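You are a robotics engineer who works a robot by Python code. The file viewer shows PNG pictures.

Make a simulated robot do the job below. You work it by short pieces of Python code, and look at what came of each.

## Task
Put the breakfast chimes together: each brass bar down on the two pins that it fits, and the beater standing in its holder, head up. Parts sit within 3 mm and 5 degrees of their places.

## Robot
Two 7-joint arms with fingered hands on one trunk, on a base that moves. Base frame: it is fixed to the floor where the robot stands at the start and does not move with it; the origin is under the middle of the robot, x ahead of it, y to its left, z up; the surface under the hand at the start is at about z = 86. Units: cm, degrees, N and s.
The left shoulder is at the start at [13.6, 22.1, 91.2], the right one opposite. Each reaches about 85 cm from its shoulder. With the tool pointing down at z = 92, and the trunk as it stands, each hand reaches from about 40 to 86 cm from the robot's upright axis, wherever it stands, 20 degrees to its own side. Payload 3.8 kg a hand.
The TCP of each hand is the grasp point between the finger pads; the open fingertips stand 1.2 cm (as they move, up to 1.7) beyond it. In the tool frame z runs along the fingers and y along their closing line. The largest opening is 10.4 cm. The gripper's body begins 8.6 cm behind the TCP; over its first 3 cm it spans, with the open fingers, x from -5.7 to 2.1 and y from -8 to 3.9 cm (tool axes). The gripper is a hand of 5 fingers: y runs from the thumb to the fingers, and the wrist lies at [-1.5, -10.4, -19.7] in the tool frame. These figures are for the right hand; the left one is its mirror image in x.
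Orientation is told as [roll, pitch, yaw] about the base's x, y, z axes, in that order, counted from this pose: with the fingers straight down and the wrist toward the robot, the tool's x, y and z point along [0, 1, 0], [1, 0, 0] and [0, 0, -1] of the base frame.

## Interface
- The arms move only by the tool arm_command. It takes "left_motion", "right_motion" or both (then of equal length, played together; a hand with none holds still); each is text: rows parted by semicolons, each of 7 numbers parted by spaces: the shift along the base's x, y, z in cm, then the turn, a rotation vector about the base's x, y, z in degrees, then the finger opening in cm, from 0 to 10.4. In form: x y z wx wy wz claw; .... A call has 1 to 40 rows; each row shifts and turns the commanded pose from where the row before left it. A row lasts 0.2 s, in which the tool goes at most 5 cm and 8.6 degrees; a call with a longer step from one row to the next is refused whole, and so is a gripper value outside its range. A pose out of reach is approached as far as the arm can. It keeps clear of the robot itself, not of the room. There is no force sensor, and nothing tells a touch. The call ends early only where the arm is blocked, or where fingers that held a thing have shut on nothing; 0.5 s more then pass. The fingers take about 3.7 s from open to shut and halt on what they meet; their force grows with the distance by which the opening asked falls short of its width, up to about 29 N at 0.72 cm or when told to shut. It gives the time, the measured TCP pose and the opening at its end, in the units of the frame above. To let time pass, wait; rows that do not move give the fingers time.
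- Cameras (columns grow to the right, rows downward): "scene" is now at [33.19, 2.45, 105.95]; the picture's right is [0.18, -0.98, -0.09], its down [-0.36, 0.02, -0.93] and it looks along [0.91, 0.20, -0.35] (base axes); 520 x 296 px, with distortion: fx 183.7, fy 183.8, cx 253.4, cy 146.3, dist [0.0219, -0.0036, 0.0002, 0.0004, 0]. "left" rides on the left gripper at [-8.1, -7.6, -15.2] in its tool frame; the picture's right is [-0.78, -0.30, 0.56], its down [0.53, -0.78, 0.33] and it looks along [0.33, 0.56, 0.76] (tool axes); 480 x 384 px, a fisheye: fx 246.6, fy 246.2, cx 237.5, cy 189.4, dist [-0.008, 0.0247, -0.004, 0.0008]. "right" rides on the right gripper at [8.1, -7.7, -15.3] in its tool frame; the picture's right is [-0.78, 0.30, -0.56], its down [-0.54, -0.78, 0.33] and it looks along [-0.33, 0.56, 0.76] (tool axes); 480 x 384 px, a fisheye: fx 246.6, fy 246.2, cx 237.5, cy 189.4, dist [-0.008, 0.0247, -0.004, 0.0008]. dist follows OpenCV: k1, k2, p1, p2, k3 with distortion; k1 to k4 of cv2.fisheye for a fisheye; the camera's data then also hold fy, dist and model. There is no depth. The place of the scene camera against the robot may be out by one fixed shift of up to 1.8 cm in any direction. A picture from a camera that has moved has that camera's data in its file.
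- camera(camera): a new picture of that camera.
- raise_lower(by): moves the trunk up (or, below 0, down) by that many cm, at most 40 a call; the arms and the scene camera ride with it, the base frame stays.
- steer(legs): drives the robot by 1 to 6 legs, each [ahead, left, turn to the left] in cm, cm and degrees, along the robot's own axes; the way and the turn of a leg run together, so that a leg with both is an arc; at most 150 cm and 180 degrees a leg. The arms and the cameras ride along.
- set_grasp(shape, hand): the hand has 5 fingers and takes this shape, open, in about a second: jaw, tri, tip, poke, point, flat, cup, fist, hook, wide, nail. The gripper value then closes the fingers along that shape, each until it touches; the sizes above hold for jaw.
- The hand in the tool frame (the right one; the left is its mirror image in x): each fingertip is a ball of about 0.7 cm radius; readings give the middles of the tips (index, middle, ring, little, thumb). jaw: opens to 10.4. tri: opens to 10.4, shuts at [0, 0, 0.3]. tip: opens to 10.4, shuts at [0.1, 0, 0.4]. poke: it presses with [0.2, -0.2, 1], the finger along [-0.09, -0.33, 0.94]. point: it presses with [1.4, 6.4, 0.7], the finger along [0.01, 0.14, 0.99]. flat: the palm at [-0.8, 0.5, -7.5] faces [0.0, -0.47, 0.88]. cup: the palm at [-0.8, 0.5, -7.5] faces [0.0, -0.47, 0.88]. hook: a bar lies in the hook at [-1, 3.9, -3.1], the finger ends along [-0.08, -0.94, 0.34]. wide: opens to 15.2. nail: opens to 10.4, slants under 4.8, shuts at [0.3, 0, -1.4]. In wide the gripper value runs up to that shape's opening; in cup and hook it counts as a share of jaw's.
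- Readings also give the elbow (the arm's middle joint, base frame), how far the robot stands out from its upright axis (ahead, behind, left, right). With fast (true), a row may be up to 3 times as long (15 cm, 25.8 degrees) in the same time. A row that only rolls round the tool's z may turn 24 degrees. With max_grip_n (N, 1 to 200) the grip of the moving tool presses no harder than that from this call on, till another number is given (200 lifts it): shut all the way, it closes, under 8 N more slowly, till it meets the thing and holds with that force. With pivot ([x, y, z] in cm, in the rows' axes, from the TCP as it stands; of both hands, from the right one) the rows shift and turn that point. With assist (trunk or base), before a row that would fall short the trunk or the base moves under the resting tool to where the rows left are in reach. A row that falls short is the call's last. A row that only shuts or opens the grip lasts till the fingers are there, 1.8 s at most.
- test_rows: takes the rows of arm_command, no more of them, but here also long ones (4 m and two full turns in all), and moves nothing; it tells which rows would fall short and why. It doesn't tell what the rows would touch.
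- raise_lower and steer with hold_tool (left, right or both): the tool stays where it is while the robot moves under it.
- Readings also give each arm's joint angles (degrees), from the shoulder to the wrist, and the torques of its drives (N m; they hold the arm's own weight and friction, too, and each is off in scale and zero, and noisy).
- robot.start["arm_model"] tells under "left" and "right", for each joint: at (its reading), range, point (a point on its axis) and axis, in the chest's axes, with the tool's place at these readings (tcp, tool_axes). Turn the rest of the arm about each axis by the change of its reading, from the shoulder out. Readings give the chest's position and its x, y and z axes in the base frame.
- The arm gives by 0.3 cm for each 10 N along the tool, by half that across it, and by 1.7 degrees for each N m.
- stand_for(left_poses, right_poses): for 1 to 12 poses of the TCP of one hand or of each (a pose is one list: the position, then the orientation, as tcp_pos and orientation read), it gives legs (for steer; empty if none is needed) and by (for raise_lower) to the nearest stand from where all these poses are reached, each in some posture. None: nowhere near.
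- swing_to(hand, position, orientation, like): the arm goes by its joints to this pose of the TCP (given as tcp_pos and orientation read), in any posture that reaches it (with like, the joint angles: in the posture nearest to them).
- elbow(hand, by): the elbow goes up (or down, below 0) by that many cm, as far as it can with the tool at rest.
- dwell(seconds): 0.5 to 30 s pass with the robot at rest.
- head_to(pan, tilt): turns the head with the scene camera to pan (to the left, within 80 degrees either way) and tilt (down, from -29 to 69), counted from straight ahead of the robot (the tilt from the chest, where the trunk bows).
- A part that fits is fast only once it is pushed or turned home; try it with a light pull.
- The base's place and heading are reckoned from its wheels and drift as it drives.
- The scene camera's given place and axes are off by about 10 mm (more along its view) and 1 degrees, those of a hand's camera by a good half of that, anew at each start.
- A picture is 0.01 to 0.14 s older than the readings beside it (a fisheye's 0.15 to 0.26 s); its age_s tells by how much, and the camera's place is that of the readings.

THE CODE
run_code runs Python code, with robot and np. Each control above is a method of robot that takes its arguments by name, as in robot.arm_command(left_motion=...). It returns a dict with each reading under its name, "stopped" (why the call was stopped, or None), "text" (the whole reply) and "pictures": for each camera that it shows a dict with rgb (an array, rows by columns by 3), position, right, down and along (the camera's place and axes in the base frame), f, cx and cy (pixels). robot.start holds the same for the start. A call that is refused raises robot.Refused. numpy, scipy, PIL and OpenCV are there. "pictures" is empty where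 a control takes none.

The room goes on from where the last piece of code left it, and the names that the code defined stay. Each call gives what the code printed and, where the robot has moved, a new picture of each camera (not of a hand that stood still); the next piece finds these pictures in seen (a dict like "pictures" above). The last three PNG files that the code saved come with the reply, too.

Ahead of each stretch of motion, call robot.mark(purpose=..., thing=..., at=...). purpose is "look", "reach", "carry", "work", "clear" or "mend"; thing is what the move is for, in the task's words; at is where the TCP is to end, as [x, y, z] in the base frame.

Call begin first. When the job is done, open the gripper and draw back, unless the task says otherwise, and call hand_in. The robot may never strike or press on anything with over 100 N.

Request:
begin()

```text
The code runs in /workdir/runs/start0.
time_s: 0.0
left_tcp_pos: [50.53, 34.57, 114.57]
left_orientation: [0.1, 0.1, 0.0]
left_grip_width: 10.33
left_shape: jaw
left_fingertips: [[-0.61, 5.79, 0.33], [1.13, 5.92, 0.39], [2.82, 5.98, 0.0], [4.36, 5.73, -1.86], [-0.03, -5.92, 0.2]]
left_joint angles: [165.6, 55.2, -75.4, 76.3, 91.0, -115.2, 22.2]
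left_joint torques: [9.07, -6.01, 3.24, -0.67, -0.2, 0.61, 0.06]
left_elbow: [25.62, 44.34, 106.13]
right_tcp_pos: [54.47, -14.24, 113.73]
right_orientation: [0.0, 0.1, 0.0]
right_grip_width: 10.35
right_shape: jaw
right_fingertips: [[0.65, 5.77, 0.33], [-1.07, 5.9, 0.46], [-2.78, 5.92, -0.04], [-4.37, 5.6, -1.85], [0.03, -5.95, 0.22]]
right_joint angles: [155.2, 30.8, -65.1, 76.4, -95.1, 115.2, -135.3]
right_joint torques: [10.92, -1.09, 4.63, -3.09, -0.67, -0.53, 0.14]
right_elbow: [33.4, -34.66, 108.91]
trunk travel left (down, up): [-3.1, 42.5]
robot x, y, heading: [0.33, 0.16, -0.0]
stands out: [62.0, 32.0, 51.1, 42.6]
chest position: [10.14, -0.03, 92.97]
chest axes: [[0.8925, 0.0, -0.451], [0.0, 1.0, -0.0001], [0.451, 0.0001, 0.8925]]
head pan, tilt: [11.8, -5.7]
at 0 s; pictures: scene, right, left
```

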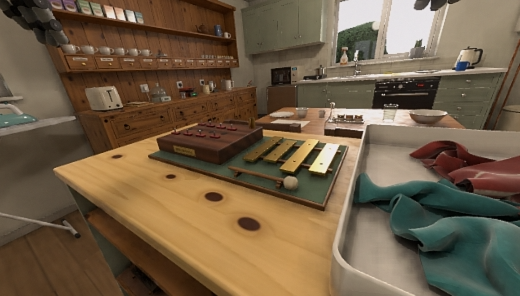

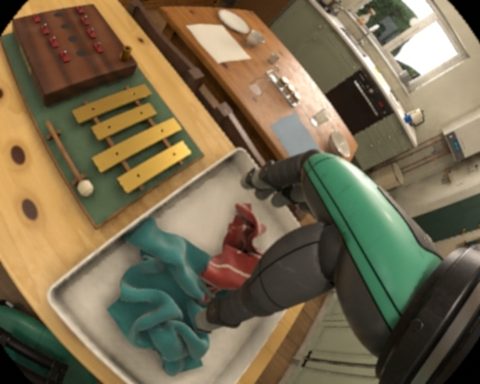

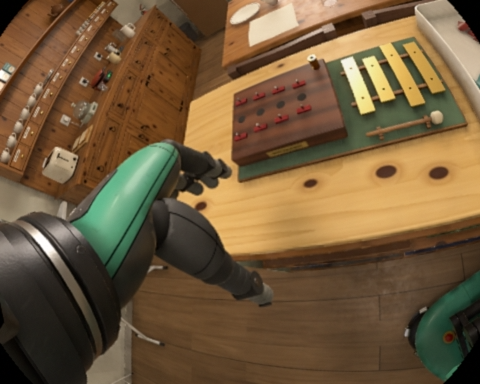

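```python
from PIL import Image
import cv2, json
S=robot.start
print(S.keys())
for k,p in S['pictures'].items():
    print(k,{a:(b if a!='rgb' else b.shape) for a,b in p.items()})
print(S['arm_model'])
def zoom(p,box,s,name):
    im=Image.fromarray(p['rgb']).crop(box)
    im=im.resize((int(im.width*s),int(im.height*s)),Image.BICUBIC); im.save(name)
zoom(S['pictures']['scene'],(130,100,370,220),5,'a.png')
zoom(S['pictures']['right'],(0,0,220,230),5,'b.png')
zoom(S['pictures']['left'],(220,20,480,200),5,'c.png')
```

```text
dict_keys(['stopped', 'text', 'time_s', 'left_tcp_pos', 'left_orientation', 'left_grip_width', 'left_shape', 'left_fingertips', 'left_joint angles', 'left_joint torques', 'left_elbow', 'right_tcp_pos', 'right_orientation', 'right_grip_width', 'right_shape', 'right_fingertips', 'right_joint angles', 'right_joint torques', 'right_elbow', 'trunk travel left (down, up)', 'robot x, y, heading', 'stands out', 'chest position', 'chest axes', 'head pan, tilt', 'pictures', 'arm_model'])
scene {'position': array([ 33.19,   2.45, 105.95]), 'right': array([ 0.1822, -0.979 , -0.092 ]), 'down': array([-0.3615,  0.0203, -0.9322]), 'along': array([ 0.9144,  0.203 , -0.3502]), 'f': 183.7, 'cx': 253.4, 'cy': 146.3, 'fy': 183.8, 'dist': array([ 0.0219, -0.0036,  0.0002,  0.0004,  0.    ]), 'model': 'radial', 'age_s': 0.023, 'rgb': (296, 520, 3)}
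right {'position': array([ 46.66,  -6.26, 128.98]), 'right': array([ 0.2956, -0.7758,  0.5575]), 'down': array([-0.7767, -0.535 , -0.3327]), 'along': array([ 0.5563, -0.3346, -0.7606]), 'f': 246.6, 'cx': 237.5, 'cy': 189.4, 'fy': 246.2, 'dist': array([-0.008 ,  0.0247, -0.004 ,  0.0008]), 'model': 'fisheye', 'age_s': 0.227, 'rgb': (384, 480, 3)}
left {'position': array([ 42.95,  26.39, 129.95]), 'right': array([-0.2954, -0.7772, -0.5557]), 'down': array([-0.7774,  0.5337, -0.333 ]), 'along': array([ 0.5554,  0.3336, -0.7618]), 'f': 246.6, 'cx': 237.5, 'cy': 189.4, 'fy': 246.2, 'dist': array([-0.008 ,  0.0247, -0.004 ,  0.0008]), 'model': 'fisheye', 'age_s': 0.174, 'rgb': (384, 480, 3)}
{'left': {'at': [165.56, 55.18, -75.37, 76.28, 91.02, -115.17, 22.2], 'range': [[-66.0, 170.0], [-23.0, 147.0], [-147.0, 147.0], [2.0, 144.0], [-164.0, 164.0], [-115.0, 115.0], [-172.0, 172.0]], 'point': [[3.95, 15.2, 0.01], [3.95, 22.1, 0.01], [5.2, 29.3, 4.86], [7.97, 44.44, 18.63], [8.29, 43.6, 29.49], [8.03, 35.97, 50.45], [12.96, 35.97, 48.02]], 'axis': [[0.0, -1.0, -0.0001], [-0.9685, 0.0, 0.249], [-0.1422, -0.8209, -0.5531], [0.9887, -0.1442, -0.0402], [0.0117, 0.342, -0.9396], [-0.1669, -0.9258, -0.3391], [-0.8973, 0.0, 0.4415]], 'slides': [False, False, False, False, False, False, False], 'tcp': [26.24, 34.47, 37.55], 'tool_axes': [[0.0, 1.0, 0.0], [0.8926, -0.0001, 0.4509], [0.4509, 0.0, -0.8926]]}, 'right': {'at': [155.21, 30.79, -65.12, 76.38, -95.1, 115.16, -135.29], 'range': [[-66.0, 170.0], [-23.0, 147.0], [-147.0, 147.0], [2.0, 144.0], [-164.0, 164.0], [-115.0, 115.0], [-172.0, 172.0]], 'point': [[3.95, -15.21, 0.01], [3.95, -22.12, 0.01], [7.11, -26.6, 6.84], [13.91, -34.76, 24.56], [14.05, -30.09, 34.41], [11.88, -15.89, 51.47], [16.82, -15.89, 49.04]], 'axis': [[0.0, -1.0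, -0.0001], [0.908, 0.0, -0.419], [0.36, -0.5119, 0.78], [-0.9139, -0.3615, 0.1845], [-0.0974, 0.6368, 0.7649], [-0.3112, 0.7105, -0.6311], [0.897, 0.0003, -0.4419]], 'slides': [False, False, False, False, False, False, False], 'tcp': [30.09, -14.38, 38.56], 'tool_axes': [[-0.0004, 1.0, 0.0], [0.8928, 0.0004, 0.4504], [0.4504, 0.0002, -0.8928]]}}
at 0 s; pictures: a.png, b.png, c.png
```

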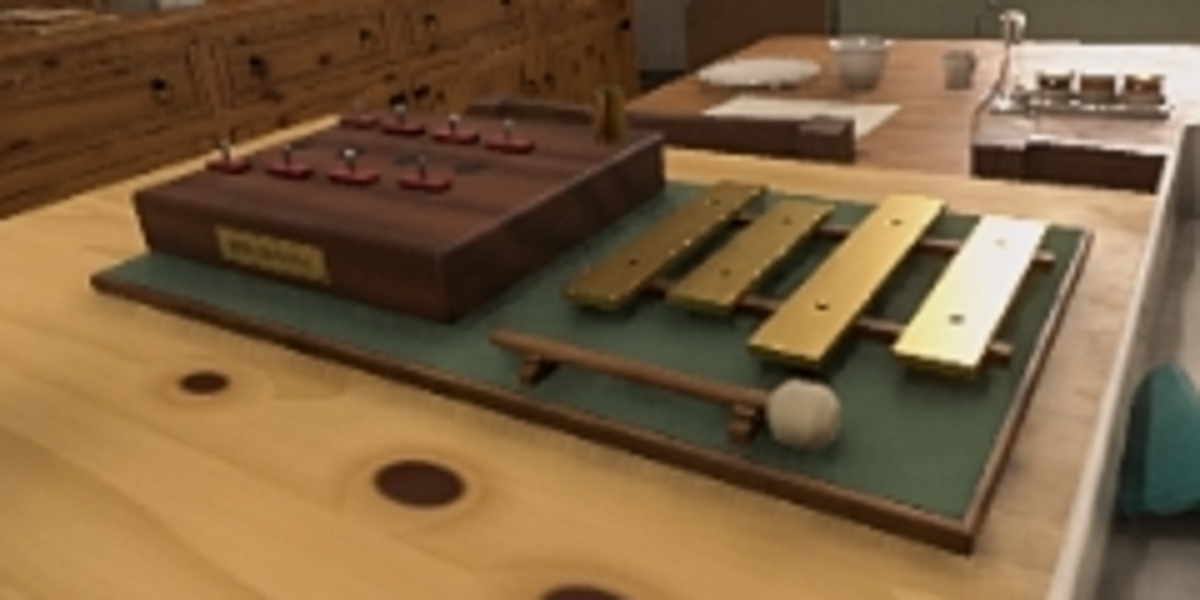

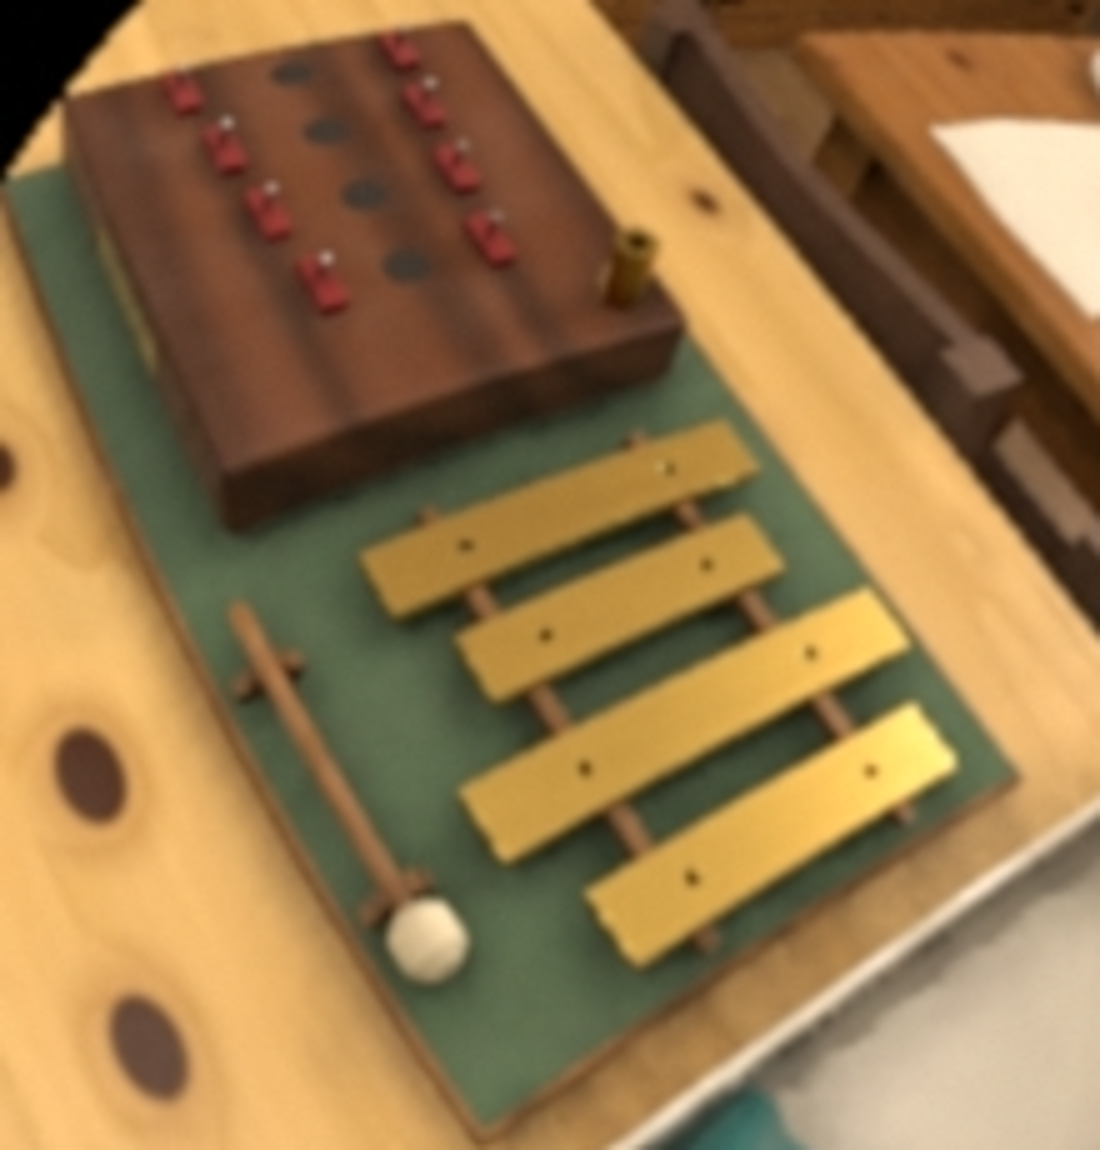

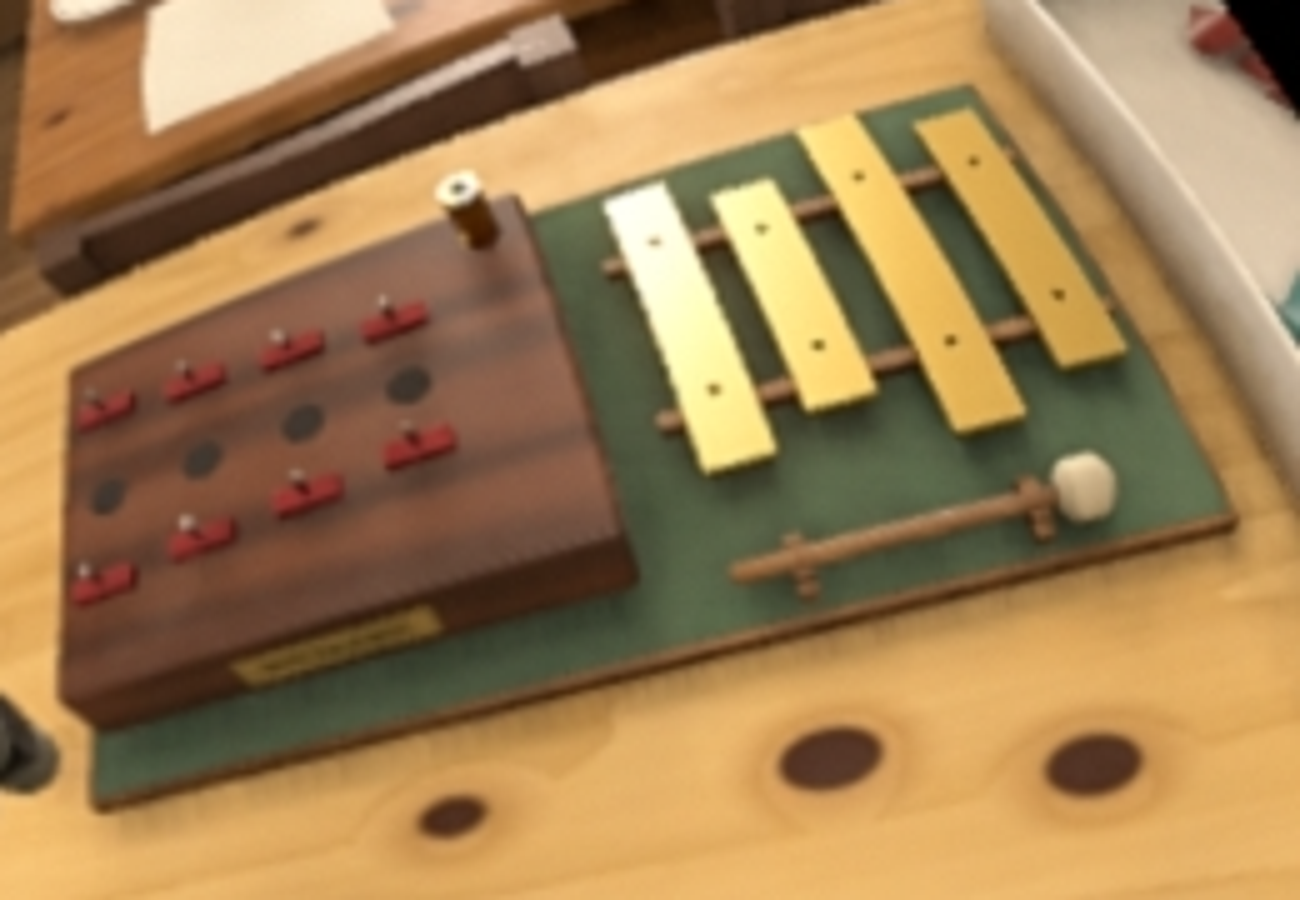

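```python
from scipy.spatial.transform import Rotation as Rot
from scipy.optimize import least_squares
np.set_printoptions(precision=2,suppress=True,linewidth=160)
def K(p): return np.array([[p['f'],0,p['cx']],[0,p['fy'],p['cy']],[0,0,1.]])
def Rc(p):
    M=np.array([p['right'],p['down'],p['along']]).T
    u,s,vt=np.linalg.svd(M); return u@vt
def ray(p,uv):
    pts=np.array(uv,float).reshape(-1,1,2)
    if p['model']=='fisheye': n=cv2.fisheye.undistortPoints(pts,K(p),np.array(p['dist'],float))
    else: n=cv2.undistortPoints(pts,K(p),np.array(p['dist'],float))
    n=n.reshape(-1,2); d=np.c_[n,np.ones(len(n))]@Rc(p).T
    d/=np.linalg.norm(d,axis=1)[:,None]
    return d[0] if np.ndim(uv)==1 else d
def proj(p,X):
    X=np.array(X,float); one=X.ndim==1
    c=(X.reshape(-1,3)-p['position'])@Rc(p)
    k=p['dist']
    if p['model']=='fisheye':
        r=np.hypot(c[:,0],c[:,1])+1e-12; th=np.arctan2(r,c[:,2])
        td=th*(1+k[0]*th**2+k[1]*th**4+k[2]*th**6+k[3]*th**8)
        x=td*c[:,0]/r; y=td*c[:,1]/r
    else:
        a=c[:,0]/c[:,2]; b=c[:,1]/c[:,2]; r2=a*a+b*b
        g=1+k[0]*r2+k[1]*r2**2+k[4]*r2**3
        x=a*g+2*k[2]*a*b+k[3]*(r2+2*a*a); y=b*g+k[2]*(r2+2*b*b)+2*k[3]*a*b
    o=np.c_[p['f']*x+p['cx'],p['fy']*y+p['cy']]
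    return o[0] if one else o
def onz(p,uv,z):
    d=ray(p,uv); return p['position']+d*((z-p['position'][2])/d[...,2])[...,None]
def tri(obs):
    A=np.zeros((3,3));b=np.zeros(3)
    for p,uv in obs:
        d=ray(p,uv);M=np.eye(3)-np.outer(d,d);A+=M;b+=M@p['position']
    X=np.linalg.solve(A,b)
    return X,[proj(p,X)-np.array(uv) for p,uv in obs]
def Z(uv,box,s): return (np.array(uv,float)+0.5)/s-0.5+np.array(box[:2])
P0=S['pictures']
sa=lambda *u:Z(u,(130,100),5); ra=lambda *u:Z(u,(0,0),5); la=lambda *u:Z(u,(220,20),5)
F0={ # scene,right,left
'A_n':(sa(633,262),ra(465,545),la(713,388)),'A_f':(sa(717,203),ra(665,467),la(655,241)),
'B_n':(sa(727,272),ra(545,635),la(818,345)),'B_f':(sa(789,221),ra(707,565),la(762,228)),
'C_n':(sa(822,306),ra(585,768),la(951,341)),'C_f':(sa(896,222),ra(811,652),la(858,176)),
'D_n':(sa(957,319),ra(692,877),la(1058,294)),'D_f':(sa(1000,243),ra(870,770),la(973,161)),
'p1n':(sa(421,157),ra(326,259),la(408,428)),'p1f':(sa(508,122),ra(495,215),la(383,302)),
'p2n':(sa(349,153),ra(271,188),la(295,477)),'p2f':(sa(452,117),ra(462,145),la(279,335)),
'p3n':(sa(288,148),ra(227,122),la(187,523)),'p3f':(sa(401,109),ra(430,82),la(182,366)),
'p4n':(sa(224,144),ra(184,68),la(85,569)),'p4f':(sa(357,103),ra(405,27),la(92,394)),
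'holder':(sa(609,90),ra(637,240),la(458,188)),
'head':(sa(803,414),ra(428,940),la(1084,486)),
'tail':(sa(494,338),ra(238,605),la(733,574)),
'box_nr':(sa(443,256),ra(228,470),la(622,535)),
'box_fr':(sa(662,134),ra(684,322),la(516,194)),
'box_nl':(sa(135,192),ra(66,101),la(60,695)),
'mat_nr':(sa(968,528),ra(484,1135),la(1235,515)),
'mat_fr':(sa(1091,231),ra(1020,775),la(972,86)),
'knot1':(sa(420,483),ra(90,776),la(830,759)),
}
for k,v in F0.items():
    X,r=tri(list(zip([P0['scene'],P0['right'],P0['left']],v)))
    X2,r2=tri(list(zip([P0['right'],P0['left']],v[1:])))
    print(k,X,np.array(r).ravel(),'|',X2,np.array(r2).ravel())
```

```text
A_n [73.6  10.77 88.64] [ 0.53  1.27  0.86 -5.35  3.24  1.9 ] | [74.06 10.72 87.77] [ 2.01 -3.91  2.77  3.11]
A_f [82.69  7.2  88.41] [ 1.39  1.02  0.03 -4.91  2.44  1.67] | [83.46  6.94 87.38] [ 1.76 -3.17  2.27  2.56]
B_n [72.44  5.89 88.54] [ 1.57  1.4   0.11 -6.21  3.23  2.07] | [73.02  5.62 87.44] [ 2.1  -4.19  2.92  3.24]
B_f [79.82  2.96 88.24] [ 2.15  1.24 -0.51 -5.89  2.63  1.76] | [80.72  2.49 86.94] [ 1.91 -3.54  2.51  2.8 ]
C_n [68.85  1.47 88.51] [ 2.69  1.5  -0.43 -7.31  3.41  2.48] | [69.39  0.98 87.31] [ 2.27 -4.83  3.32  3.58]
C_f [79.24 -2.68 88.24] [ 3.2   1.36 -1.19 -6.75  2.63  1.74] | [80.34 -3.5  86.63] [ 1.98 -3.74  2.62  2.91]
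D_n [67.74 -3.97 88.46] [ 4.24  1.58 -1.15 -8.41  3.43  2.63] | [68.33 -4.78 87.06] [ 2.34 -5.29  3.61  3.77]
D_f [76.15 -7.33 88.26] [ 4.54  1.35 -1.68 -7.9   2.81  2.09] | [77.22 -8.48 86.5 ] [ 2.17 -4.35  3.02  3.26]
p1n [77.31 22.66 93.35] [-0.23  1.01  0.95 -3.47  2.42  0.92] | [77.67 22.84 92.77] [ 1.39 -2.53  1.87  2.12]
p1f [84.53 19.85 93.25] [ 0.39  0.98  0.39 -3.47  2.07  0.89] | [85.14 19.95 92.53] [ 1.32 -2.28  1.7   1.9 ]
p2n [78.72 27.59 93.4 ] [-0.56  0.8   1.18 -2.91  2.22  0.81] | [78.98 27.82 92.96] [ 1.25 -2.27  1.7   1.91]
p2f [87.13 24.42 93.13] [ 0.28  0.89  0.25 -2.85  1.7   0.54] | [87.75 24.59 92.44] [ 1.04 -1.8   1.35  1.5 ]
p3n [80.38 32.44 93.42] [-1.15  0.72  1.44 -2.28  2.03  0.34] | [80.53 32.75 93.08] [ 1.02 -1.87  1.41  1.57]
p3f [89.41 28.89 93.29] [ 0.1   0.89  0.27 -2.56  1.6   0.28] | [90.06 29.16 92.6 ] [ 0.92 -1.58  1.21  1.32]
p4n [81.76 37.39 93.46] [-0.87  0.71  1.27 -2.59  2.11  0.56] | [81.99 37.73 93.06] [ 1.11 -2.07  1.58  1.71]
p4f [91.94 33.3  93.32] [-0.    0.84  0.35 -2.47  1.59  0.25] | [92.61 33.65 92.63] [ 0.9  -1.57  1.21  1.29]
holder [86.68 13.85 94.43] [ 0.81  0.87  0.06 -3.44  1.77  0.98] | [87.35 13.79 93.72] [ 1.28 -2.12  1.56  1.78]
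head [60.16  2.31 88.73] [ 3.05  1.74 -0.2  -8.39  4.15  3.22] | [60.43  1.89 87.7 ] [ 2.5  -6.03  4.1   4.25]
tail [65.89 15.63 88.63] [-0.46  0.97  1.81 -4.81  3.4   2.29] | [66.01 15.72 88.18] [ 2.03 -4.11  2.9   3.32]
box_nr [68.5  18.58 91.33] [-1.01  0.87  2.   -3.85  3.03  1.65] | [68.59 18.75 91.  ] [ 1.76 -3.38  2.42  2.81]
box_fr [87.84 10.93 91.14] [ 1.14  1.21 -0.17 -4.48  2.23  1.  ] | [88.87 10.78 90.01] [ 1.53 -2.6   1.91  2.15]
box_nl [77.99 41.34 91.82] [-1.38  0.62  1.72 -2.67  2.32  0.73] | [78.07 41.68 91.54] [ 1.21 -2.31  1.75  1.92]
mat_nr [56.07 -2.52 87.56] [ 5.43  2.64 -1.19 -9.85  4.37  3.14] | [56.24 -3.21 86.28] [ 2.39 -6.73  4.59  4.42]
mat_fr [ 81.63 -13.04  86.59] [ 5.02  1.37 -2.18 -7.48  2.36  1.4 ] | [ 83.26 -14.72  84.3 ] [ 1.88 -3.56  2.51  2.76]
knot1 [58.31 16.44 86.66] [-1.74  2.06  2.42 -6.32  4.59  2.13] | [58.34 16.66 85.97] [ 2.41 -5.22  3.63  4.16]
at 0 s; pictures: none, as the robot has not moved
```

```python
from PIL import ImageDraw
def ortho(p,z,xr,yr,s,grid=10):
    xs=np.arange(xr[1],xr[0],-1/s); ys=np.arange(yr[1],yr[0],-1/s)
    XX,YY=np.meshgrid(xs,ys,indexing='ij')
    W=np.c_[XX.ravel(),YY.ravel(),np.full(XX.size,z)]
    uv=proj(p,W); c=(W-p['position'])@Rc(p); uv[c[:,2]<0.3*np.hypot(c[:,0],c[:,1])]=-10
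    uv=uv.reshape(*XX.shape,2).astype(np.float32)
    im=Image.fromarray(cv2.remap(p['rgb'],uv[...,0],uv[...,1],cv2.INTER_CUBIC))
    d=ImageDraw.Draw(im)
    if grid:
        for x in range(int(np.ceil(xr[0]/grid)*grid),int(xr[1]),grid):
            d.line([(0,(xr[1]-x)*s),(im.width,(xr[1]-x)*s)],fill=(0,255,255)); d.text((2,(xr[1]-x)*s),str(x),fill=(255,255,255))
        for y in range(int(np.ceil(yr[0]/grid)*grid),int(yr[1]),grid):
            d.line([((yr[1]-y)*s,0),((yr[1]-y)*s,im.height)],fill=(0,255,255)); d.text(((yr[1]-y)*s+2,2),str(y),fill=(255,255,255))
    return im
ims=[ortho(P0[k],86,(20,110),(-50,70),5) for k in ('scene','left','right')]
W=Image.new('RGB',(1200,900)); W.paste(ims[0],(0,0)); W.paste(ims[1],(600,0)); W.paste(ims[2],(0,450))
W.paste(ortho(P0['left'],20,(-20,70),(-50,70),5),(600,450)); W.save('a.png')
zoom(P0['left'],(0,0,480,384),2.5,'b.png'); zoom(P0['scene'],(0,0,520,296),2.5,'c.png')
print([m for m in dir(robot) if not m.startswith('_')])
```

```text
['Refused', 'start']
at 0 s; pictures: a.png, b.png, c.png
```

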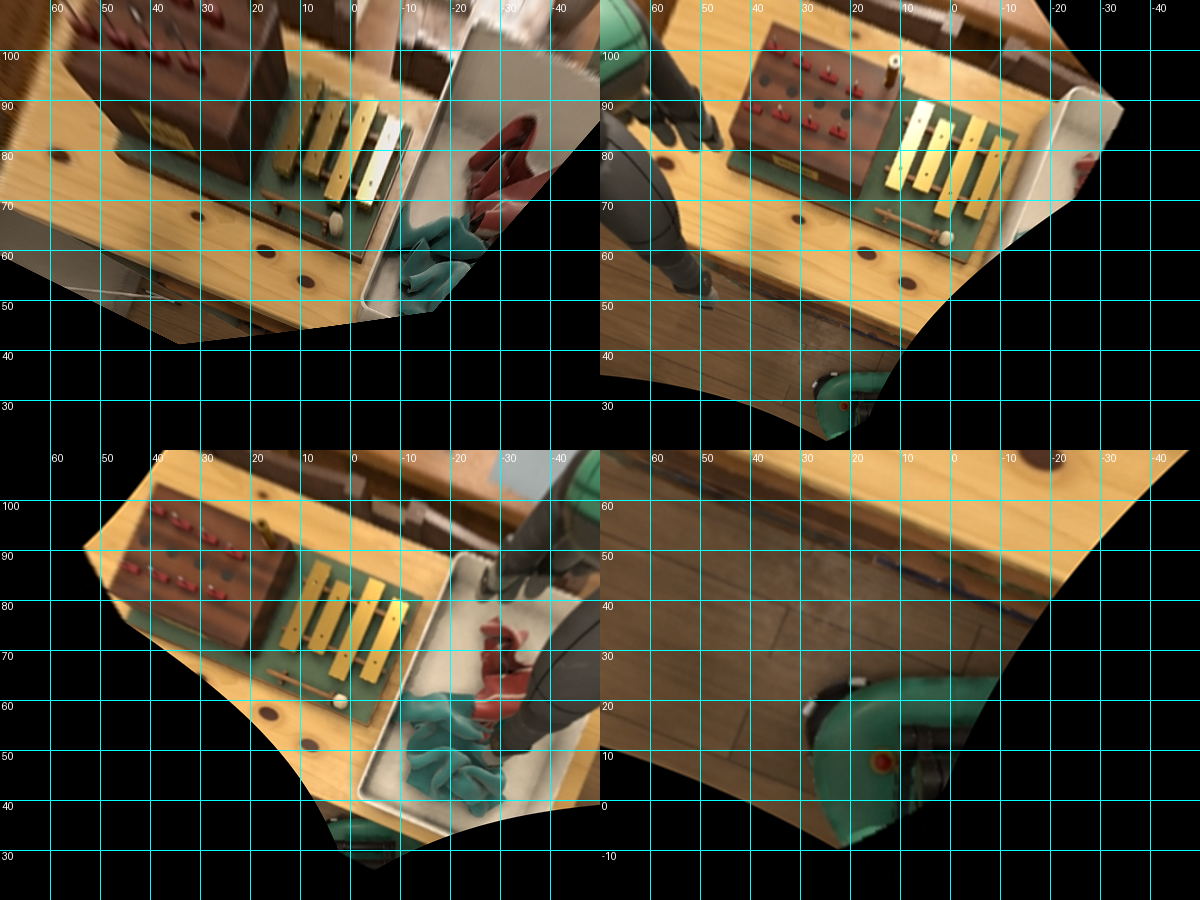

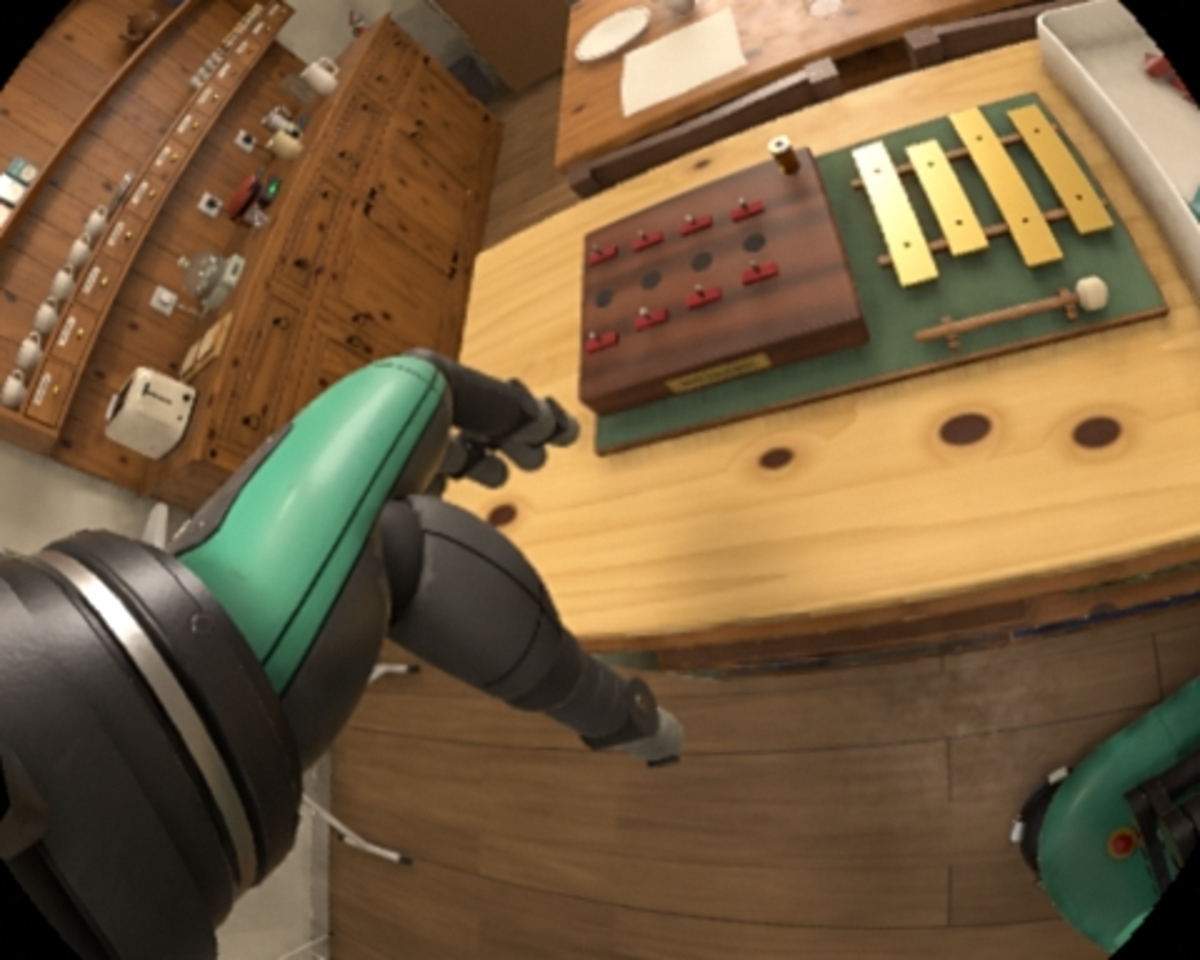

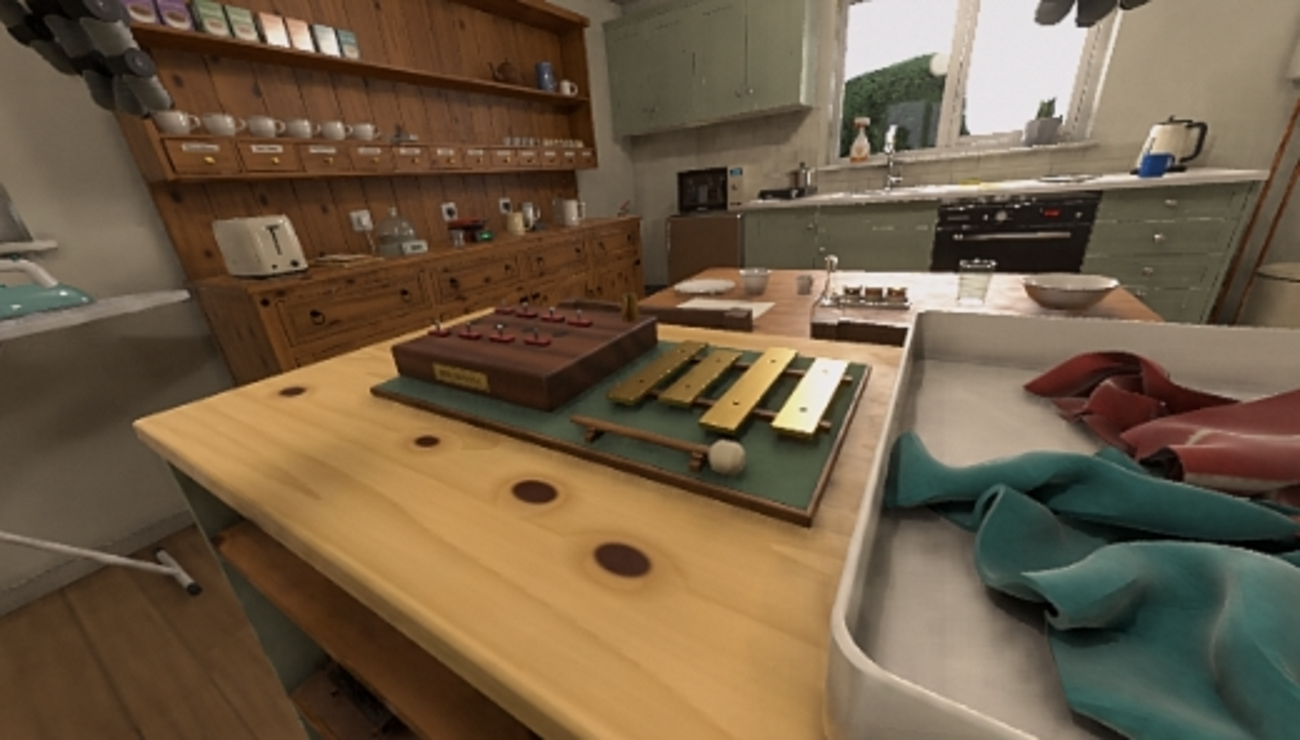

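```python
R0=np.array([[0,1,0],[1,0,0],[0,0,-1.]]).T
def Rt(o): return Rot.from_euler('xyz',o,degrees=True).as_matrix()@R0
def ori(R): return Rot.from_matrix(R@R0.T).as_euler('xyz',degrees=True)
rp=[[78.1,9,88.5,0,0,68.5],[72,-5.6,88.5,0,0,68.5],[80.9,21.3,92.7,0,0,68.5],[86.8,35.3,92.7,0,0,68.5],[86.8,35.3,98,0,0,68.5],[72,-5.6,98,0,0,68.5]]
r=robot.stand_for(right_poses=rp); print(r['text'])
lp=[[62,6.5,88.7,0,0,-22],[86.7,13.9,108,-90,0,-80],[86.7,13.9,102,-90,0,-80]]
print(Rt([-90,0,-80]))
r=robot.stand_for(right_poses=rp,left_poses=lp); print(r['text'])
r=robot.stand_for(left_poses=lp); print(r['text'])
print(onz(P0['scene'],(77,236),0),onz(P0['left'],(162,344),0),onz(P0['scene'],(74,118),88), onz(P0['scene'],(54,168),86))
print(tri([(P0['scene'],(75,118)),(P0['left'],(64,202))]))
```

```text
legs: [[22.5, 37.5, 0.0], [0.0, 0.0, 15.0]]
by: 10.0
[[ 0.    0.17 -0.98]
 [-0.   -0.98 -0.17]
 [-1.    0.   -0.  ]]
legs: None
by: None
legs: [[22.5, 37.5, 0.0], [0.0, 0.0, -60.0]]
by: 0.0
[118.26 171.98   0.  ] [ 55.53 190.49   0.  ] [151.53 172.42  88.  ] [70.8  71.62 86.  ]
(array([143.53, 161.26,  88.97]), [array([-1.2 ,  0.35]), array([ 0.15, -1.09])])
at 0 s; pictures: scene
```

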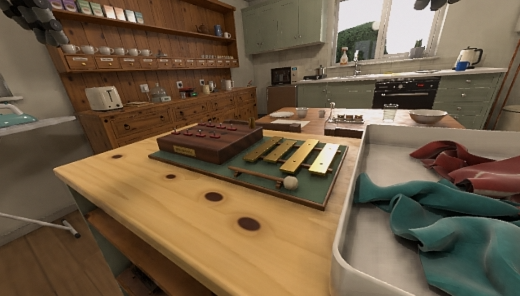

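```python
AM=S['arm_model']
def rotm(a,t):
    a=np.array(a,float);a/=np.linalg.norm(a);Kx=np.array([[0,-a[2],a[1]],[a[2],0,-a[0]],[-a[1],a[0],0]])
    return np.eye(3)+np.sin(t)*Kx+(1-np.cos(t))*Kx@Kx
def fk(h,q,cp,cR,full=False):
    m=AM[h];R=cR.copy();t=np.array(cp,float);pts=[];axs=[]
    for i in range(7):
        p=np.array(m['point'][i]);a=np.array(m['axis'][i])
        pts.append(R@p+t);axs.append(R@a)
        Ri=rotm(a,np.radians(q[i]-m['at'][i]))
        t=t+R@(p-Ri@p);R=R@Ri
    P=R@np.array(m['tcp'])+t;RR=R@np.array(m['tool_axes']).T
    return (P,RR,np.array(pts),np.array(axs)) if full else (P,RR)
def chest(r): return np.array(r['chest position']),np.array(r['chest axes']).T
for h in('left','right'):
    P,RR,pts,_=fk(h,S[h+'_joint angles'],*chest(S),True);print(P,ori(RR),S[h+'_tcp_pos'],pts[3],S[h+'_elbow'],pts[5],pts[1])
def ik(h,P,R,cp,cR,q0,it=80):
    rg=np.array(AM[h]['range']);mid=rg.mean(1);hw=(rg[:,1]-rg[:,0])/2;q=np.array(q0,float)
    for k in range(it):
        p,r,pts,axs=fk(h,q,cp,cR,True)
        e=np.r_[P-p,20*Rot.from_matrix(R@r.T).as_rotvec()]
        J=np.r_[np.cross(axs,p-pts).T,20*axs.T]
        Ji=J.T@np.linalg.inv(J@J.T+1.0*np.eye(6))
        g=-((q-mid)/hw)**5*0.3*(k<it-10)
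        dq=Ji@e+(np.eye(7)-np.linalg.pinv(J)@J)@g
        dq=np.degrees(dq);dq*=min(1,15/max(1e-9,abs(dq).max()))
        q=np.clip(q+dq,rg[:,0],rg[:,1])
    return q,np.linalg.norm(e),pts[3],np.min(np.minimum(q-rg[:,0],rg[:,1]-q))
def ch(x,y,hd,z,bow,cx):
    Rz=rotm([0,0,1],np.radians(hd));return np.array([x,y,0])+Rz@np.array([cx,0,z]),Rz@rotm([0,1,0],np.radians(bow))
n=np.array([np.cos(np.radians(21.5)),-np.sin(np.radians(21.5))]);tv=np.array([-n[1],n[0]])
lp=[[62,6.5,88.7,0,0,-22],[86.7,13.9,108,-90,0,15],[86.7,13.9,102,-90,0,15]]
for (u,v,hd) in [(3,45,-21.5),(3,55,-21.5),(0,45,-10)]:
  for (z,bow,cx) in [(93,26.8,10),(108,20,8),(118,10,4)]:
    b=u*n+v*tv;c=ch(*b,hd,z,bow,cx);print((u,v,hd),(z,bow))
    for h,ps in(('right',rp[:4]),('left',lp)):
        for p in ps:
            q,e,el,mg=ik(h,np.array(p[:3]),Rt(p[3:]),*c,S[h+'_joint angles']);print('   ',h,q.round(0),round(e,1),el.round(0),round(mg))
```

```text
[ 50.47  34.47 114.65] [0.03 0.01 0.04] [50.53, 34.57, 114.57] [ 25.64  44.42 106.  ] [25.62, 44.34, 106.13] [ 40.04  35.95 134.38] [13.67 22.07 91.2 ]
[ 54.37 -14.42 113.81] [-0.02  0.06  0.03] [54.47, -14.24, 113.73] [ 33.63 -34.79 108.62] [33.4, -34.66, 108.91] [ 43.95 -15.92 133.55] [ 13.67 -22.15  91.2 ]
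(3, 45, -21.5) (93, 26.8)
    right [ 118.   16.  -49.   49.  -86.  100. -172.] 21.6 [48. -1. 94.] 0
    right [ 122.   26.  -50.   35.  -85.  109. -172.] 28.1 [45. -4. 96.] 0
    right [ 126.    1.  -53.   40.  -85.   96. -172.] 18.8 [51.  7. 97.] 0
    right [ 135.  -23.  -57.    8.  -81.   83. -172.] 20.6 [ 52.  18. 100.] 0
    left [142.  -2. -85.  86.  78. -95.  87.] 0.0 [ 63.  43. 104.] 20
    left [ 88.   7. -26. 102.   9. -67. 113.] 0.0 [66. 48. 80.] 30
    left [ 78.   6. -26. 106.   4. -62. 111.] 0.0 [63. 49. 75.] 29
(3, 45, -21.5) (108, 20)
    right [  97.   17.  -54.   49.  -87.   88. -172.] 24.9 [ 46.  -0. 102.] 0
    right [ 101.   25.  -52.   32.  -86.   97. -172.] 32.2 [ 44.  -4. 104.] 0
    right [ 102.    6.  -59.   51.  -87.   83. -172.] 20.2 [ 49.   5. 104.] 0
    right [ 113.  -23.  -63.    9.  -82.   74. -172.] 22.8 [ 51.  18. 108.] 0
    left [119.  -2. -95.  92.  62. -87.  95.] 0.0 [ 64.  43. 111.] 21
    left [ 58.   5. -25. 105.  -1. -49. 109.] 0.0 [57. 51. 85.] 28
    left [ 49.   4. -24. 104.  -5. -40. 108.] 0.0 [54. 52. 83.] 27
(3, 45, -21.5) (118, 10)
    right [  89.    2.  -58.   11.  -82.   78. -172.] 33.5 [ 46.   7. 113.] 0
    right [  89.   16.  -56.    9.  -82.   87. -172.] 37.3 [ 42.   0. 112.] 0
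    right [  92.   -8.  -61.   14.  -84.   75. -172.] 29.3 [ 47.  13. 115.] 0
    right [  93.  -23.  -64.    5.  -82.   64. -172.] 26.1 [ 48.  19. 114.] 0
    left [ 87.  -3. -92.  82.  40. -84.  87.] 0.0 [ 59.  44. 111.] 20
    left [ 40.   2. -23.  91.  -5. -30. 107.] 0.0 [51. 52. 93.] 25
    left [ 35.  -0. -21.  86.  -7. -21. 105.] 0.0 [48. 52. 92.] 23
(3, 55, -21.5) (93, 26.8)
    right [ 119.   23.  -48.   44.  -85.  106. -172.] 25.0 [50.  6. 94.] 0
    right [ 128.   29.  -56.   17.  -83.  111. -172.] 35.3 [48.  5. 99.] 0
    right [ 121.   14.  -48.   52.  -85.  102. -172.] 19.3 [52.  9. 95.] 0
    right [ 133.  -13.  -56.   17.  -83.   92. -172.] 21.7 [ 55.  23. 101.] 0
    left [143. -23. -84.  57.  76. -93.  81.] 1.6 [ 60.  44. 103.] 0
    left [ 95.  -2. -37.  91.  -1. -66. 124.] 0.0 [69. 53. 83.] 21
    left [ 84.  -2. -37.  96.  -7. -62. 123.] 0.0 [67. 53. 78.] 21
(3, 55, -21.5) (108, 20)
    right [  98.   24.  -51.   43.  -87.   94. -172.] 28.7 [ 48.   6. 103.] 0
    right [ 107.   27.  -55.   12.  -83.   99. -172.] 38.5 [ 47.   5. 107.] 0
    right [  98.   19.  -53.   59.  -87.   89. -172.] 21.6 [ 49.   8. 103.] 0
    right [ 107.   -4.  -61.   36.  -87.   81. -172.] 21.3 [ 54.  19. 106.] 0
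    left [115. -23. -91.  64.  58. -87.  88.] 0.0 [ 61.  44. 109.] 0
    left [ 64.  -3. -36.  94. -16. -50. 123.] 0.0 [61. 55. 88.] 20
    left [ 56.  -4. -35.  93. -22. -42. 123.] 0.0 [58. 56. 85.] 19
(3, 55, -21.5) (118, 10)
    right [  85.   16.  -57.   22.  -83.   83. -172.] 36.9 [ 48.  13. 113.] 0
    right [  88.   26.  -55.   11.  -80.   91. -172.] 39.0 [ 41.   5. 112.] 0
    right [  90.    3.  -59.   21.  -86.   82. -172.] 30.6 [ 50.  17. 114.] 0
    right [  93.  -14.  -62.   10.  -83.   71. -172.] 28.1 [ 51.  25. 115.] 0
    left [ 84. -23. -88.  52.  37. -81.  81.] 3.4 [ 56.  46. 110.] 0
    left [ 46.  -8. -31.  81. -26. -31. 125.] 0.0 [54. 56. 95.] 15
    left [ 39. -12. -26.  75. -35. -21. 126.] 0.0 [51. 55. 94.] 11
(0, 45, -10) (93, 26.8)
    right [ 114.   32.  -46.   55.  -85.  102. -172.] 21.1 [49. -0. 92.] 0
    right [ 121.   41.  -50.   37.  -84.  111. -172.] 28.5 [46. -3. 95.] 0
    right [ 121.   19.  -51.   52.  -86.   98. -172.] 17.3 [52.  6. 95.] 0
    right [ 134.  -11.  -59.   11.  -83.   87. -172.] 20.3 [ 54.  20. 101.] 0
    left [141. -21. -82.  64.  75. -89.  74.] 0.0 [ 55.  44. 102.] 2
    left [101.  -2. -40.  80.  13. -53. 121.] 0.0 [61. 53. 85.] 21
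    left [ 90.  -2. -40.  85.   6. -49. 120.] 0.0 [60. 53. 80.] 21
(0, 45, -10) (108, 20)
    right [  93.   34.  -49.   57.  -87.   89. -172.] 24.5 [ 46.  -0. 101.] 0
    right [  98.   41.  -48.   37.  -86.   99. -172.] 32.2 [ 44.  -3. 104.] 0
    right [  99.   24.  -55.   61.  -88.   85. -172.] 19.2 [ 50.   4. 103.] 0
    right [ 112.   -9.  -62.   15.  -85.   77. -172.] 23.0 [ 53.  20. 109.] 0
    left [114. -20. -90.  71.  57. -83.  81.] 0.0 [ 56.  45. 108.] 3
    left [ 72.  -4. -38.  83.  -1. -39. 117.] 0.0 [55. 54. 90.] 19
    left [ 64.  -5. -37.  81.  -5. -32. 116.] 0.0 [53. 54. 87.] 18
(0, 45, -10) (118, 10)
    right [  87.   16.  -56.   13.  -83.   80. -172.] 34.2 [ 47.   8. 113.] 0
    right [  85.   32.  -54.   17.  -81.   88. -172.] 36.6 [ 42.  -0. 112.] 0
    right [  88.   11.  -59.   29.  -87.   77. -172.] 26.9 [ 48.  11. 113.] 0
    right [  91.   -7.  -64.   17.  -84.   65. -172.] 26.5 [ 50.  21. 115.] 0
    left [ 83. -22. -88.  59.  37. -76.  73.] 0.0 [ 50.  45. 110.] 1
    left [ 55.  -8. -34.  67.  -6. -20. 113.] 0.0 [49. 53. 99.] 15
    left [ 50. -12. -29.  61.  -8. -11. 108.] 0.0 [47. 52. 97.] 11
at 0 s; pictures: none, as the robot has not moved
```

```python
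lb=[p[:5]+[-111.5] for p in rp[:4]]
for (u,v,hd) in [(3,35,-21.5),(3,45,-21.5),(3,55,-21.5),(0,45,-32)]:
  for (z,bow,cx) in [(93,26.8,10),(108,20,8),(115,15,6)]:
    b=u*n+v*tv;c=ch(*b,hd,z,bow,cx);print((u,v,hd),(z,bow))
    for h,ps,q0 in(('right',rp[:4],[120,30,-65,76,85,-80,0]),('left',lb,S['left_joint angles'])):
        for p in (ps[1],ps[3]):
            q,e,el,mg=ik(h,np.array(p[:3]),Rt(p[3:]),*c,q0);print('   ',h,q.round(0),round(e,1),el.round(0),round(mg))
```

```text
(3, 35, -21.5) (93, 26.8)
    right [121.  31. -64.  60. 111. -96. -54.] 0.0 [ 40. -16.  94.] 19
    right [131. -18. -62.  23.  96. -75. -38.] 12.7 [ 48.  10. 101.] 5
    left [128. -15. -59.  20.  97. -87. -51.] 0.0 [57. 28. 98.] 8
    left [ 131.   40.  -70.   44.  116. -110.  -71.] 0.0 [64. 54. 98.] 5
(3, 35, -21.5) (108, 20)
    right [ 97.  33. -63.  63. 104. -85. -62.] 0.0 [ 37. -15. 102.] 30
    right [114. -23. -62.   2.  92. -69. -55.] 14.1 [ 48.   8. 108.] 0
    left [104. -10. -65.  30.  94. -75. -54.] 0.0 [ 58.  30. 105.] 13
    left [104.  45. -66.  55. 112. -97. -77.] 0.0 [ 62.  57. 106.] 18
(3, 35, -21.5) (115, 15)
    right [ 85.  27. -60.  53.  98. -83. -70.] 0.0 [ 37. -13. 106.] 32
    right [100. -23. -66.   4.  92. -63. -58.] 14.6 [ 46.   8. 111.] 0
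    left [ 98. -22. -58.   4.  89. -71. -72.] 1.1 [ 54.  29. 110.] 1
    left [ 92.  40. -63.  46. 107. -93. -84.] 0.0 [ 61.  55. 110.] 22
(3, 45, -21.5) (93, 26.8)
    right [ 123.   39.  -67.   54.  114. -102.  -65.] 0.0 [40. -9. 95.] 13
    right [131. -18. -58.  22.  96. -85. -44.] 3.7 [ 51.  19. 101.] 5
    left [128. -18. -63.  19.  98. -79. -45.] 9.1 [58. 35. 99.] 5
    left [ 127.   36.  -66.   56.  115. -102.  -57.] 0.0 [68. 61. 97.] 13
(3, 45, -21.5) (108, 20)
    right [ 98.  40. -63.  58. 108. -91. -73.] 0.0 [ 38.  -9. 103.] 24
    right [115. -23. -55.   2.  89. -76. -62.] 0.8 [ 51.  19. 109.] 0
    left [106. -18. -66.  17.  93. -69. -54.] 11.1 [ 57.  35. 108.] 5
    left [102.  40. -64.  65. 109. -90. -64.] 0.0 [ 67.  64. 104.] 25
(3, 45, -21.5) (115, 15)
    right [ 87.  34. -59.  47. 102. -88. -81.] 0.0 [ 38.  -6. 107.] 27
    right [101. -23. -62.   6.  93. -70. -64.] 2.9 [ 50.  17. 112.] 0
    left [ 96. -23. -70.   4.  98. -63. -65.] 8.6 [ 57.  38. 110.] 0
    left [ 89.  36. -62.  58. 104. -87. -71.] 0.0 [ 65.  63. 109.] 28
(3, 55, -21.5) (93, 26.8)
    right [ 128.   40.  -71.   36.  113. -111.  -80.] 0.0 [43.  1. 97.] 4
    right [129.  -4. -61.  36. 102. -91. -44.] 0.0 [55. 19. 99.] 19
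    left [127. -17. -68.  20.  99. -70. -39.] 18.9 [62. 44. 98.] 6
    left [125.  26. -63.  59. 111. -97. -48.] 0.0 [73. 66. 97.] 18
(3, 55, -21.5) (108, 20)
    right [102.  42. -65.  42. 108. -98. -88.] 0.0 [ 41.   0. 105.] 17
    right [105.   2. -66.  49.  96. -79. -46.] 0.0 [ 54.  16. 105.] 25
    left [105. -18. -73.  17.  95. -62. -46.] 22.1 [ 61.  44. 107.] 5
    left [101.  31. -64.  67. 105. -85. -54.] 0.0 [ 71.  68. 104.] 30
(3, 55, -21.5) (115, 15)
    right [  93.   30.  -55.   20.   95.  -97. -101.] 0.0 [ 44.   5. 110.] 18
    right [ 94.  -2. -65.  39.  93. -75. -55.] 0.0 [ 52.  19. 110.] 21
    left [ 94. -23. -74.   3.  97. -57. -58.] 20.2 [ 61.  47. 109.] 0
    left [ 89.  27. -63.  61. 100. -82. -61.] 0.0 [ 69.  67. 108.] 33
(0, 45, -32) (93, 26.8)
    right [ 130.    3.  -57.    8.   97. -106.  -84.] 1.8 [39. -1. 97.] 6
    right [130. -18. -61.  24. 100. -76. -46.] 14.6 [ 44.  15. 101.] 5
    left [130. -17. -58.   8.  94. -82. -52.] 2.1 [59. 32. 97.] 6
    left [ 128.   50.  -67.   58.  115. -104.  -59.] 0.0 [68. 60. 96.] 11
(0, 45, -32) (108, 20)
    right [105.   8. -55.  20.  92. -95. -87.] 1.4 [ 41.   3. 108.] 18
    right [114. -23. -61.   2.  95. -72. -63.] 16.6 [ 44.  13. 108.] 0
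    left [109. -17. -60.   9.  91. -71. -59.] 1.6 [ 58.  33. 105.] 6
    left [100.  54. -62.  67. 111. -91. -66.] 0.0 [ 66.  63. 105.] 24
(0, 45, -32) (115, 15)
    right [ 94.  10. -59.  24.  95. -87. -90.] 2.8 [ 39.   3. 112.] 22
    right [100. -23. -66.   4.  95. -67. -66.] 16.9 [ 42.  13. 111.] 0
    left [ 93.  -8. -66.  25.  91. -62. -56.] 3.0 [ 54.  32. 111.] 15
    left [ 86.  50. -59.  60. 107. -87. -72.] 0.0 [ 65.  62. 109.] 28
at 0 s; pictures: none, as the robot has not moved
```

```python
for (u,v,hd) in [(5,27,-21.5),(5,31,-21.5),(5,35,-21.5),(2,28,-14),(3,35,-27)]:
  for (z,bow,cx) in [(108,26.8,10),(108,15,6),(108,5,2)]:
    b=u*n+v*tv;c=ch(*b,hd,z,bow,cx);print((u,v,hd),(z,bow))
    for p in (lb[1],lb[3],lp[0],lp[2]):
        q,e,el,mg=ik('left',np.array(p[:3]),Rt(p[3:]),*c,S['left_joint angles']);print('   ',q.round(0),round(e,1),round(el[:2]@n),round(el[2]),round(mg))
```

```text
(5, 27, -21.5) (108, 26.8)
    [104.  14. -66.  67.  95. -76. -42.] 0.0 47 101 37
    [ 112.   56.  -68.   57.  115. -101.  -83.] 0.0 37 106 14
    [124.  35. -92. 129.  59. -90.  94.] 0.0 44 109 15
    [ 44.  26.  -4. 117.  30. -39.  93.] 0.0 29 82 27
(5, 27, -21.5) (108, 15)
    [ 95.   7. -65.  52.  95. -77. -51.] 0.0 44 103 30
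    [ 103.   44.  -69.   37.  111. -104.  -90.] 0.0 38 107 11
    [112.  34. -94. 122.  58. -86.  89.] 0.0 41 110 22
    [ 38.  26.  -8. 108.  31. -35.  92.] 0.0 28 84 36
(5, 27, -21.5) (108, 5)
    [ 90.  -8. -59.  19.  92. -80. -67.] 0.0 40 107 15
    [  95.   33.  -59.   19.   97. -106.  -98.] 1.6 38 111 9
    [ 99.  33. -93. 114.  56. -83.  84.] 0.0 37 109 30
    [ 35.  26. -13.  98.  33. -30.  91.] 0.0 27 86 46
(5, 31, -21.5) (108, 26.8)
    [106.   8. -67.  62.  94. -75. -41.] 0.0 48 102 31
    [109.  56. -66.  64. 115. -98. -77.] 0.0 37 105 17
    [126.  26. -94. 123.  60. -90.  97.] 0.0 46 110 21
    [ 46.  19.  -8. 117.  22. -41.  95.] 0.0 30 81 27
(5, 31, -21.5) (108, 15)
    [ 96.   0. -66.  44.  95. -76. -51.] 0.0 44 104 23
    [ 101.   46.  -68.   48.  112. -100.  -83.] 0.0 37 106 15
    [114.  26. -95. 117.  59. -86.  93.] 0.0 42 111 27
    [ 39.  19. -10. 108.  23. -37.  94.] 0.0 29 83 36
(5, 31, -21.5) (108, 5)
    [ 94. -17. -57.   6.  91. -78. -71.] 1.1 39 106 4
    [  96.   25.  -55.   11.   92. -105.  -99.] 0.2 38 110 9
    [101.  25. -95. 109.  57. -83.  87.] 0.0 39 110 32
    [ 35.  19. -13.  98.  25. -33.  93.] 0.0 27 85 42
(5, 35, -21.5) (108, 26.8)
    [107.   0. -68.  54.  93. -73. -41.] 0.0 48 103 23
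    [108.  54. -64.  70. 115. -95. -71.] 0.0 38 104 20
    [127.  18. -95. 117.  62. -90. 100.] 0.0 47 111 25
    [ 47.  14. -12. 117.  13. -43.  97.] 0.0 31 80 27
(5, 35, -21.5) (108, 15)
    [ 99.  -9. -66.  32.  95. -75. -54.] 0.0 43 105 14
    [ 99.  46. -67.  55. 112. -96. -77.] 0.0 37 106 19
    [115.  18. -96. 111.  61. -86.  95.] 0.0 43 112 29
    [ 40.  14. -14. 108.  15. -38.  97.] 0.0 30 82 36
(5, 35, -21.5) (108, 5)
    [ 93. -20. -63.   6.  96. -74. -68.] 2.3 39 106 3
    [  92.   32.  -64.   32.  106. -100.  -86.] 0.0 37 108 15
    [102.  17. -95. 103.  59. -83.  89.] 0.0 40 111 32
    [ 36.  14. -15.  98.  17. -34.  96.] 0.0 28 85 37
(2, 28, -14) (108, 26.8)
    [112. -12. -66.  30.  97. -78. -59.] 0.0 41 105 11
    [ 117.   27.  -65.   26.  105. -105.  -92.] 0.0 38 107 10
    [122.  21. -91. 114.  58. -86.  87.] 0.0 40 109 29
    [ 58.  18. -18. 103.  27. -35.  93.] 0.0 28 84 41
(2, 28, -14) (108, 15)
    [100. -15. -64.  23.  95. -77. -65.] 2.0 37 108 8
    [ 109.   18.  -64.    7.  100. -104. -101.] 2.5 35 108 5
    [110.  20. -92. 107.  57. -82.  82.] 0.0 36 109 33
    [ 52.  18. -22.  93.  30. -30.  92.] 0.0 27 86 41
(2, 28, -14) (108, 5)
    [ 93. -22. -69.   4. 104. -76. -76.] 5.2 34 107 1
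    [ 97.  22. -73.  17. 109. -99. -97.] 5.4 33 111 15
    [ 97.  19. -91.  99.  56. -79.  76.] 0.0 33 109 36
    [ 49.  19. -27.  81.  35. -24.  90.] 0.0 25 89 42
(3, 35, -27) (108, 26.8)
    [106.   8. -65.  57.  92. -74. -41.] 0.0 48 102 31
    [107.  61. -63.  68. 115. -95. -73.] 0.0 37 105 20
    [126.  26. -94. 119.  61. -91.  99.] 0.0 47 111 24
    [ 45.  17.  -5. 118.  16. -42.  96.] 0.0 31 81 26
(3, 35, -27) (108, 15)
    [ 97.  -1. -64.  36.  93. -76. -53.] 0.0 44 104 22
    [ 99.  52. -66.  54. 113. -97. -78.] 0.0 37 106 18
    [114.  25. -96. 112.  60. -87.  94.] 0.0 43 111 28
    [ 38.  17.  -7. 109.  17. -38.  95.] 0.0 29 82 35
(3, 35, -27) (108, 5)
    [ 94. -16. -60.   2.  94. -75. -71.] 2.0 39 107 0
    [  92.   38.  -64.   30.  105. -101.  -87.] 0.0 37 108 14
    [101.  24. -95. 105.  58. -84.  89.] 0.0 40 110 31
    [ 34.  17.  -9.  98.  18. -34.  94.] 0.0 28 84 40
at 0 s; pictures: none, as the robot has not moved
```

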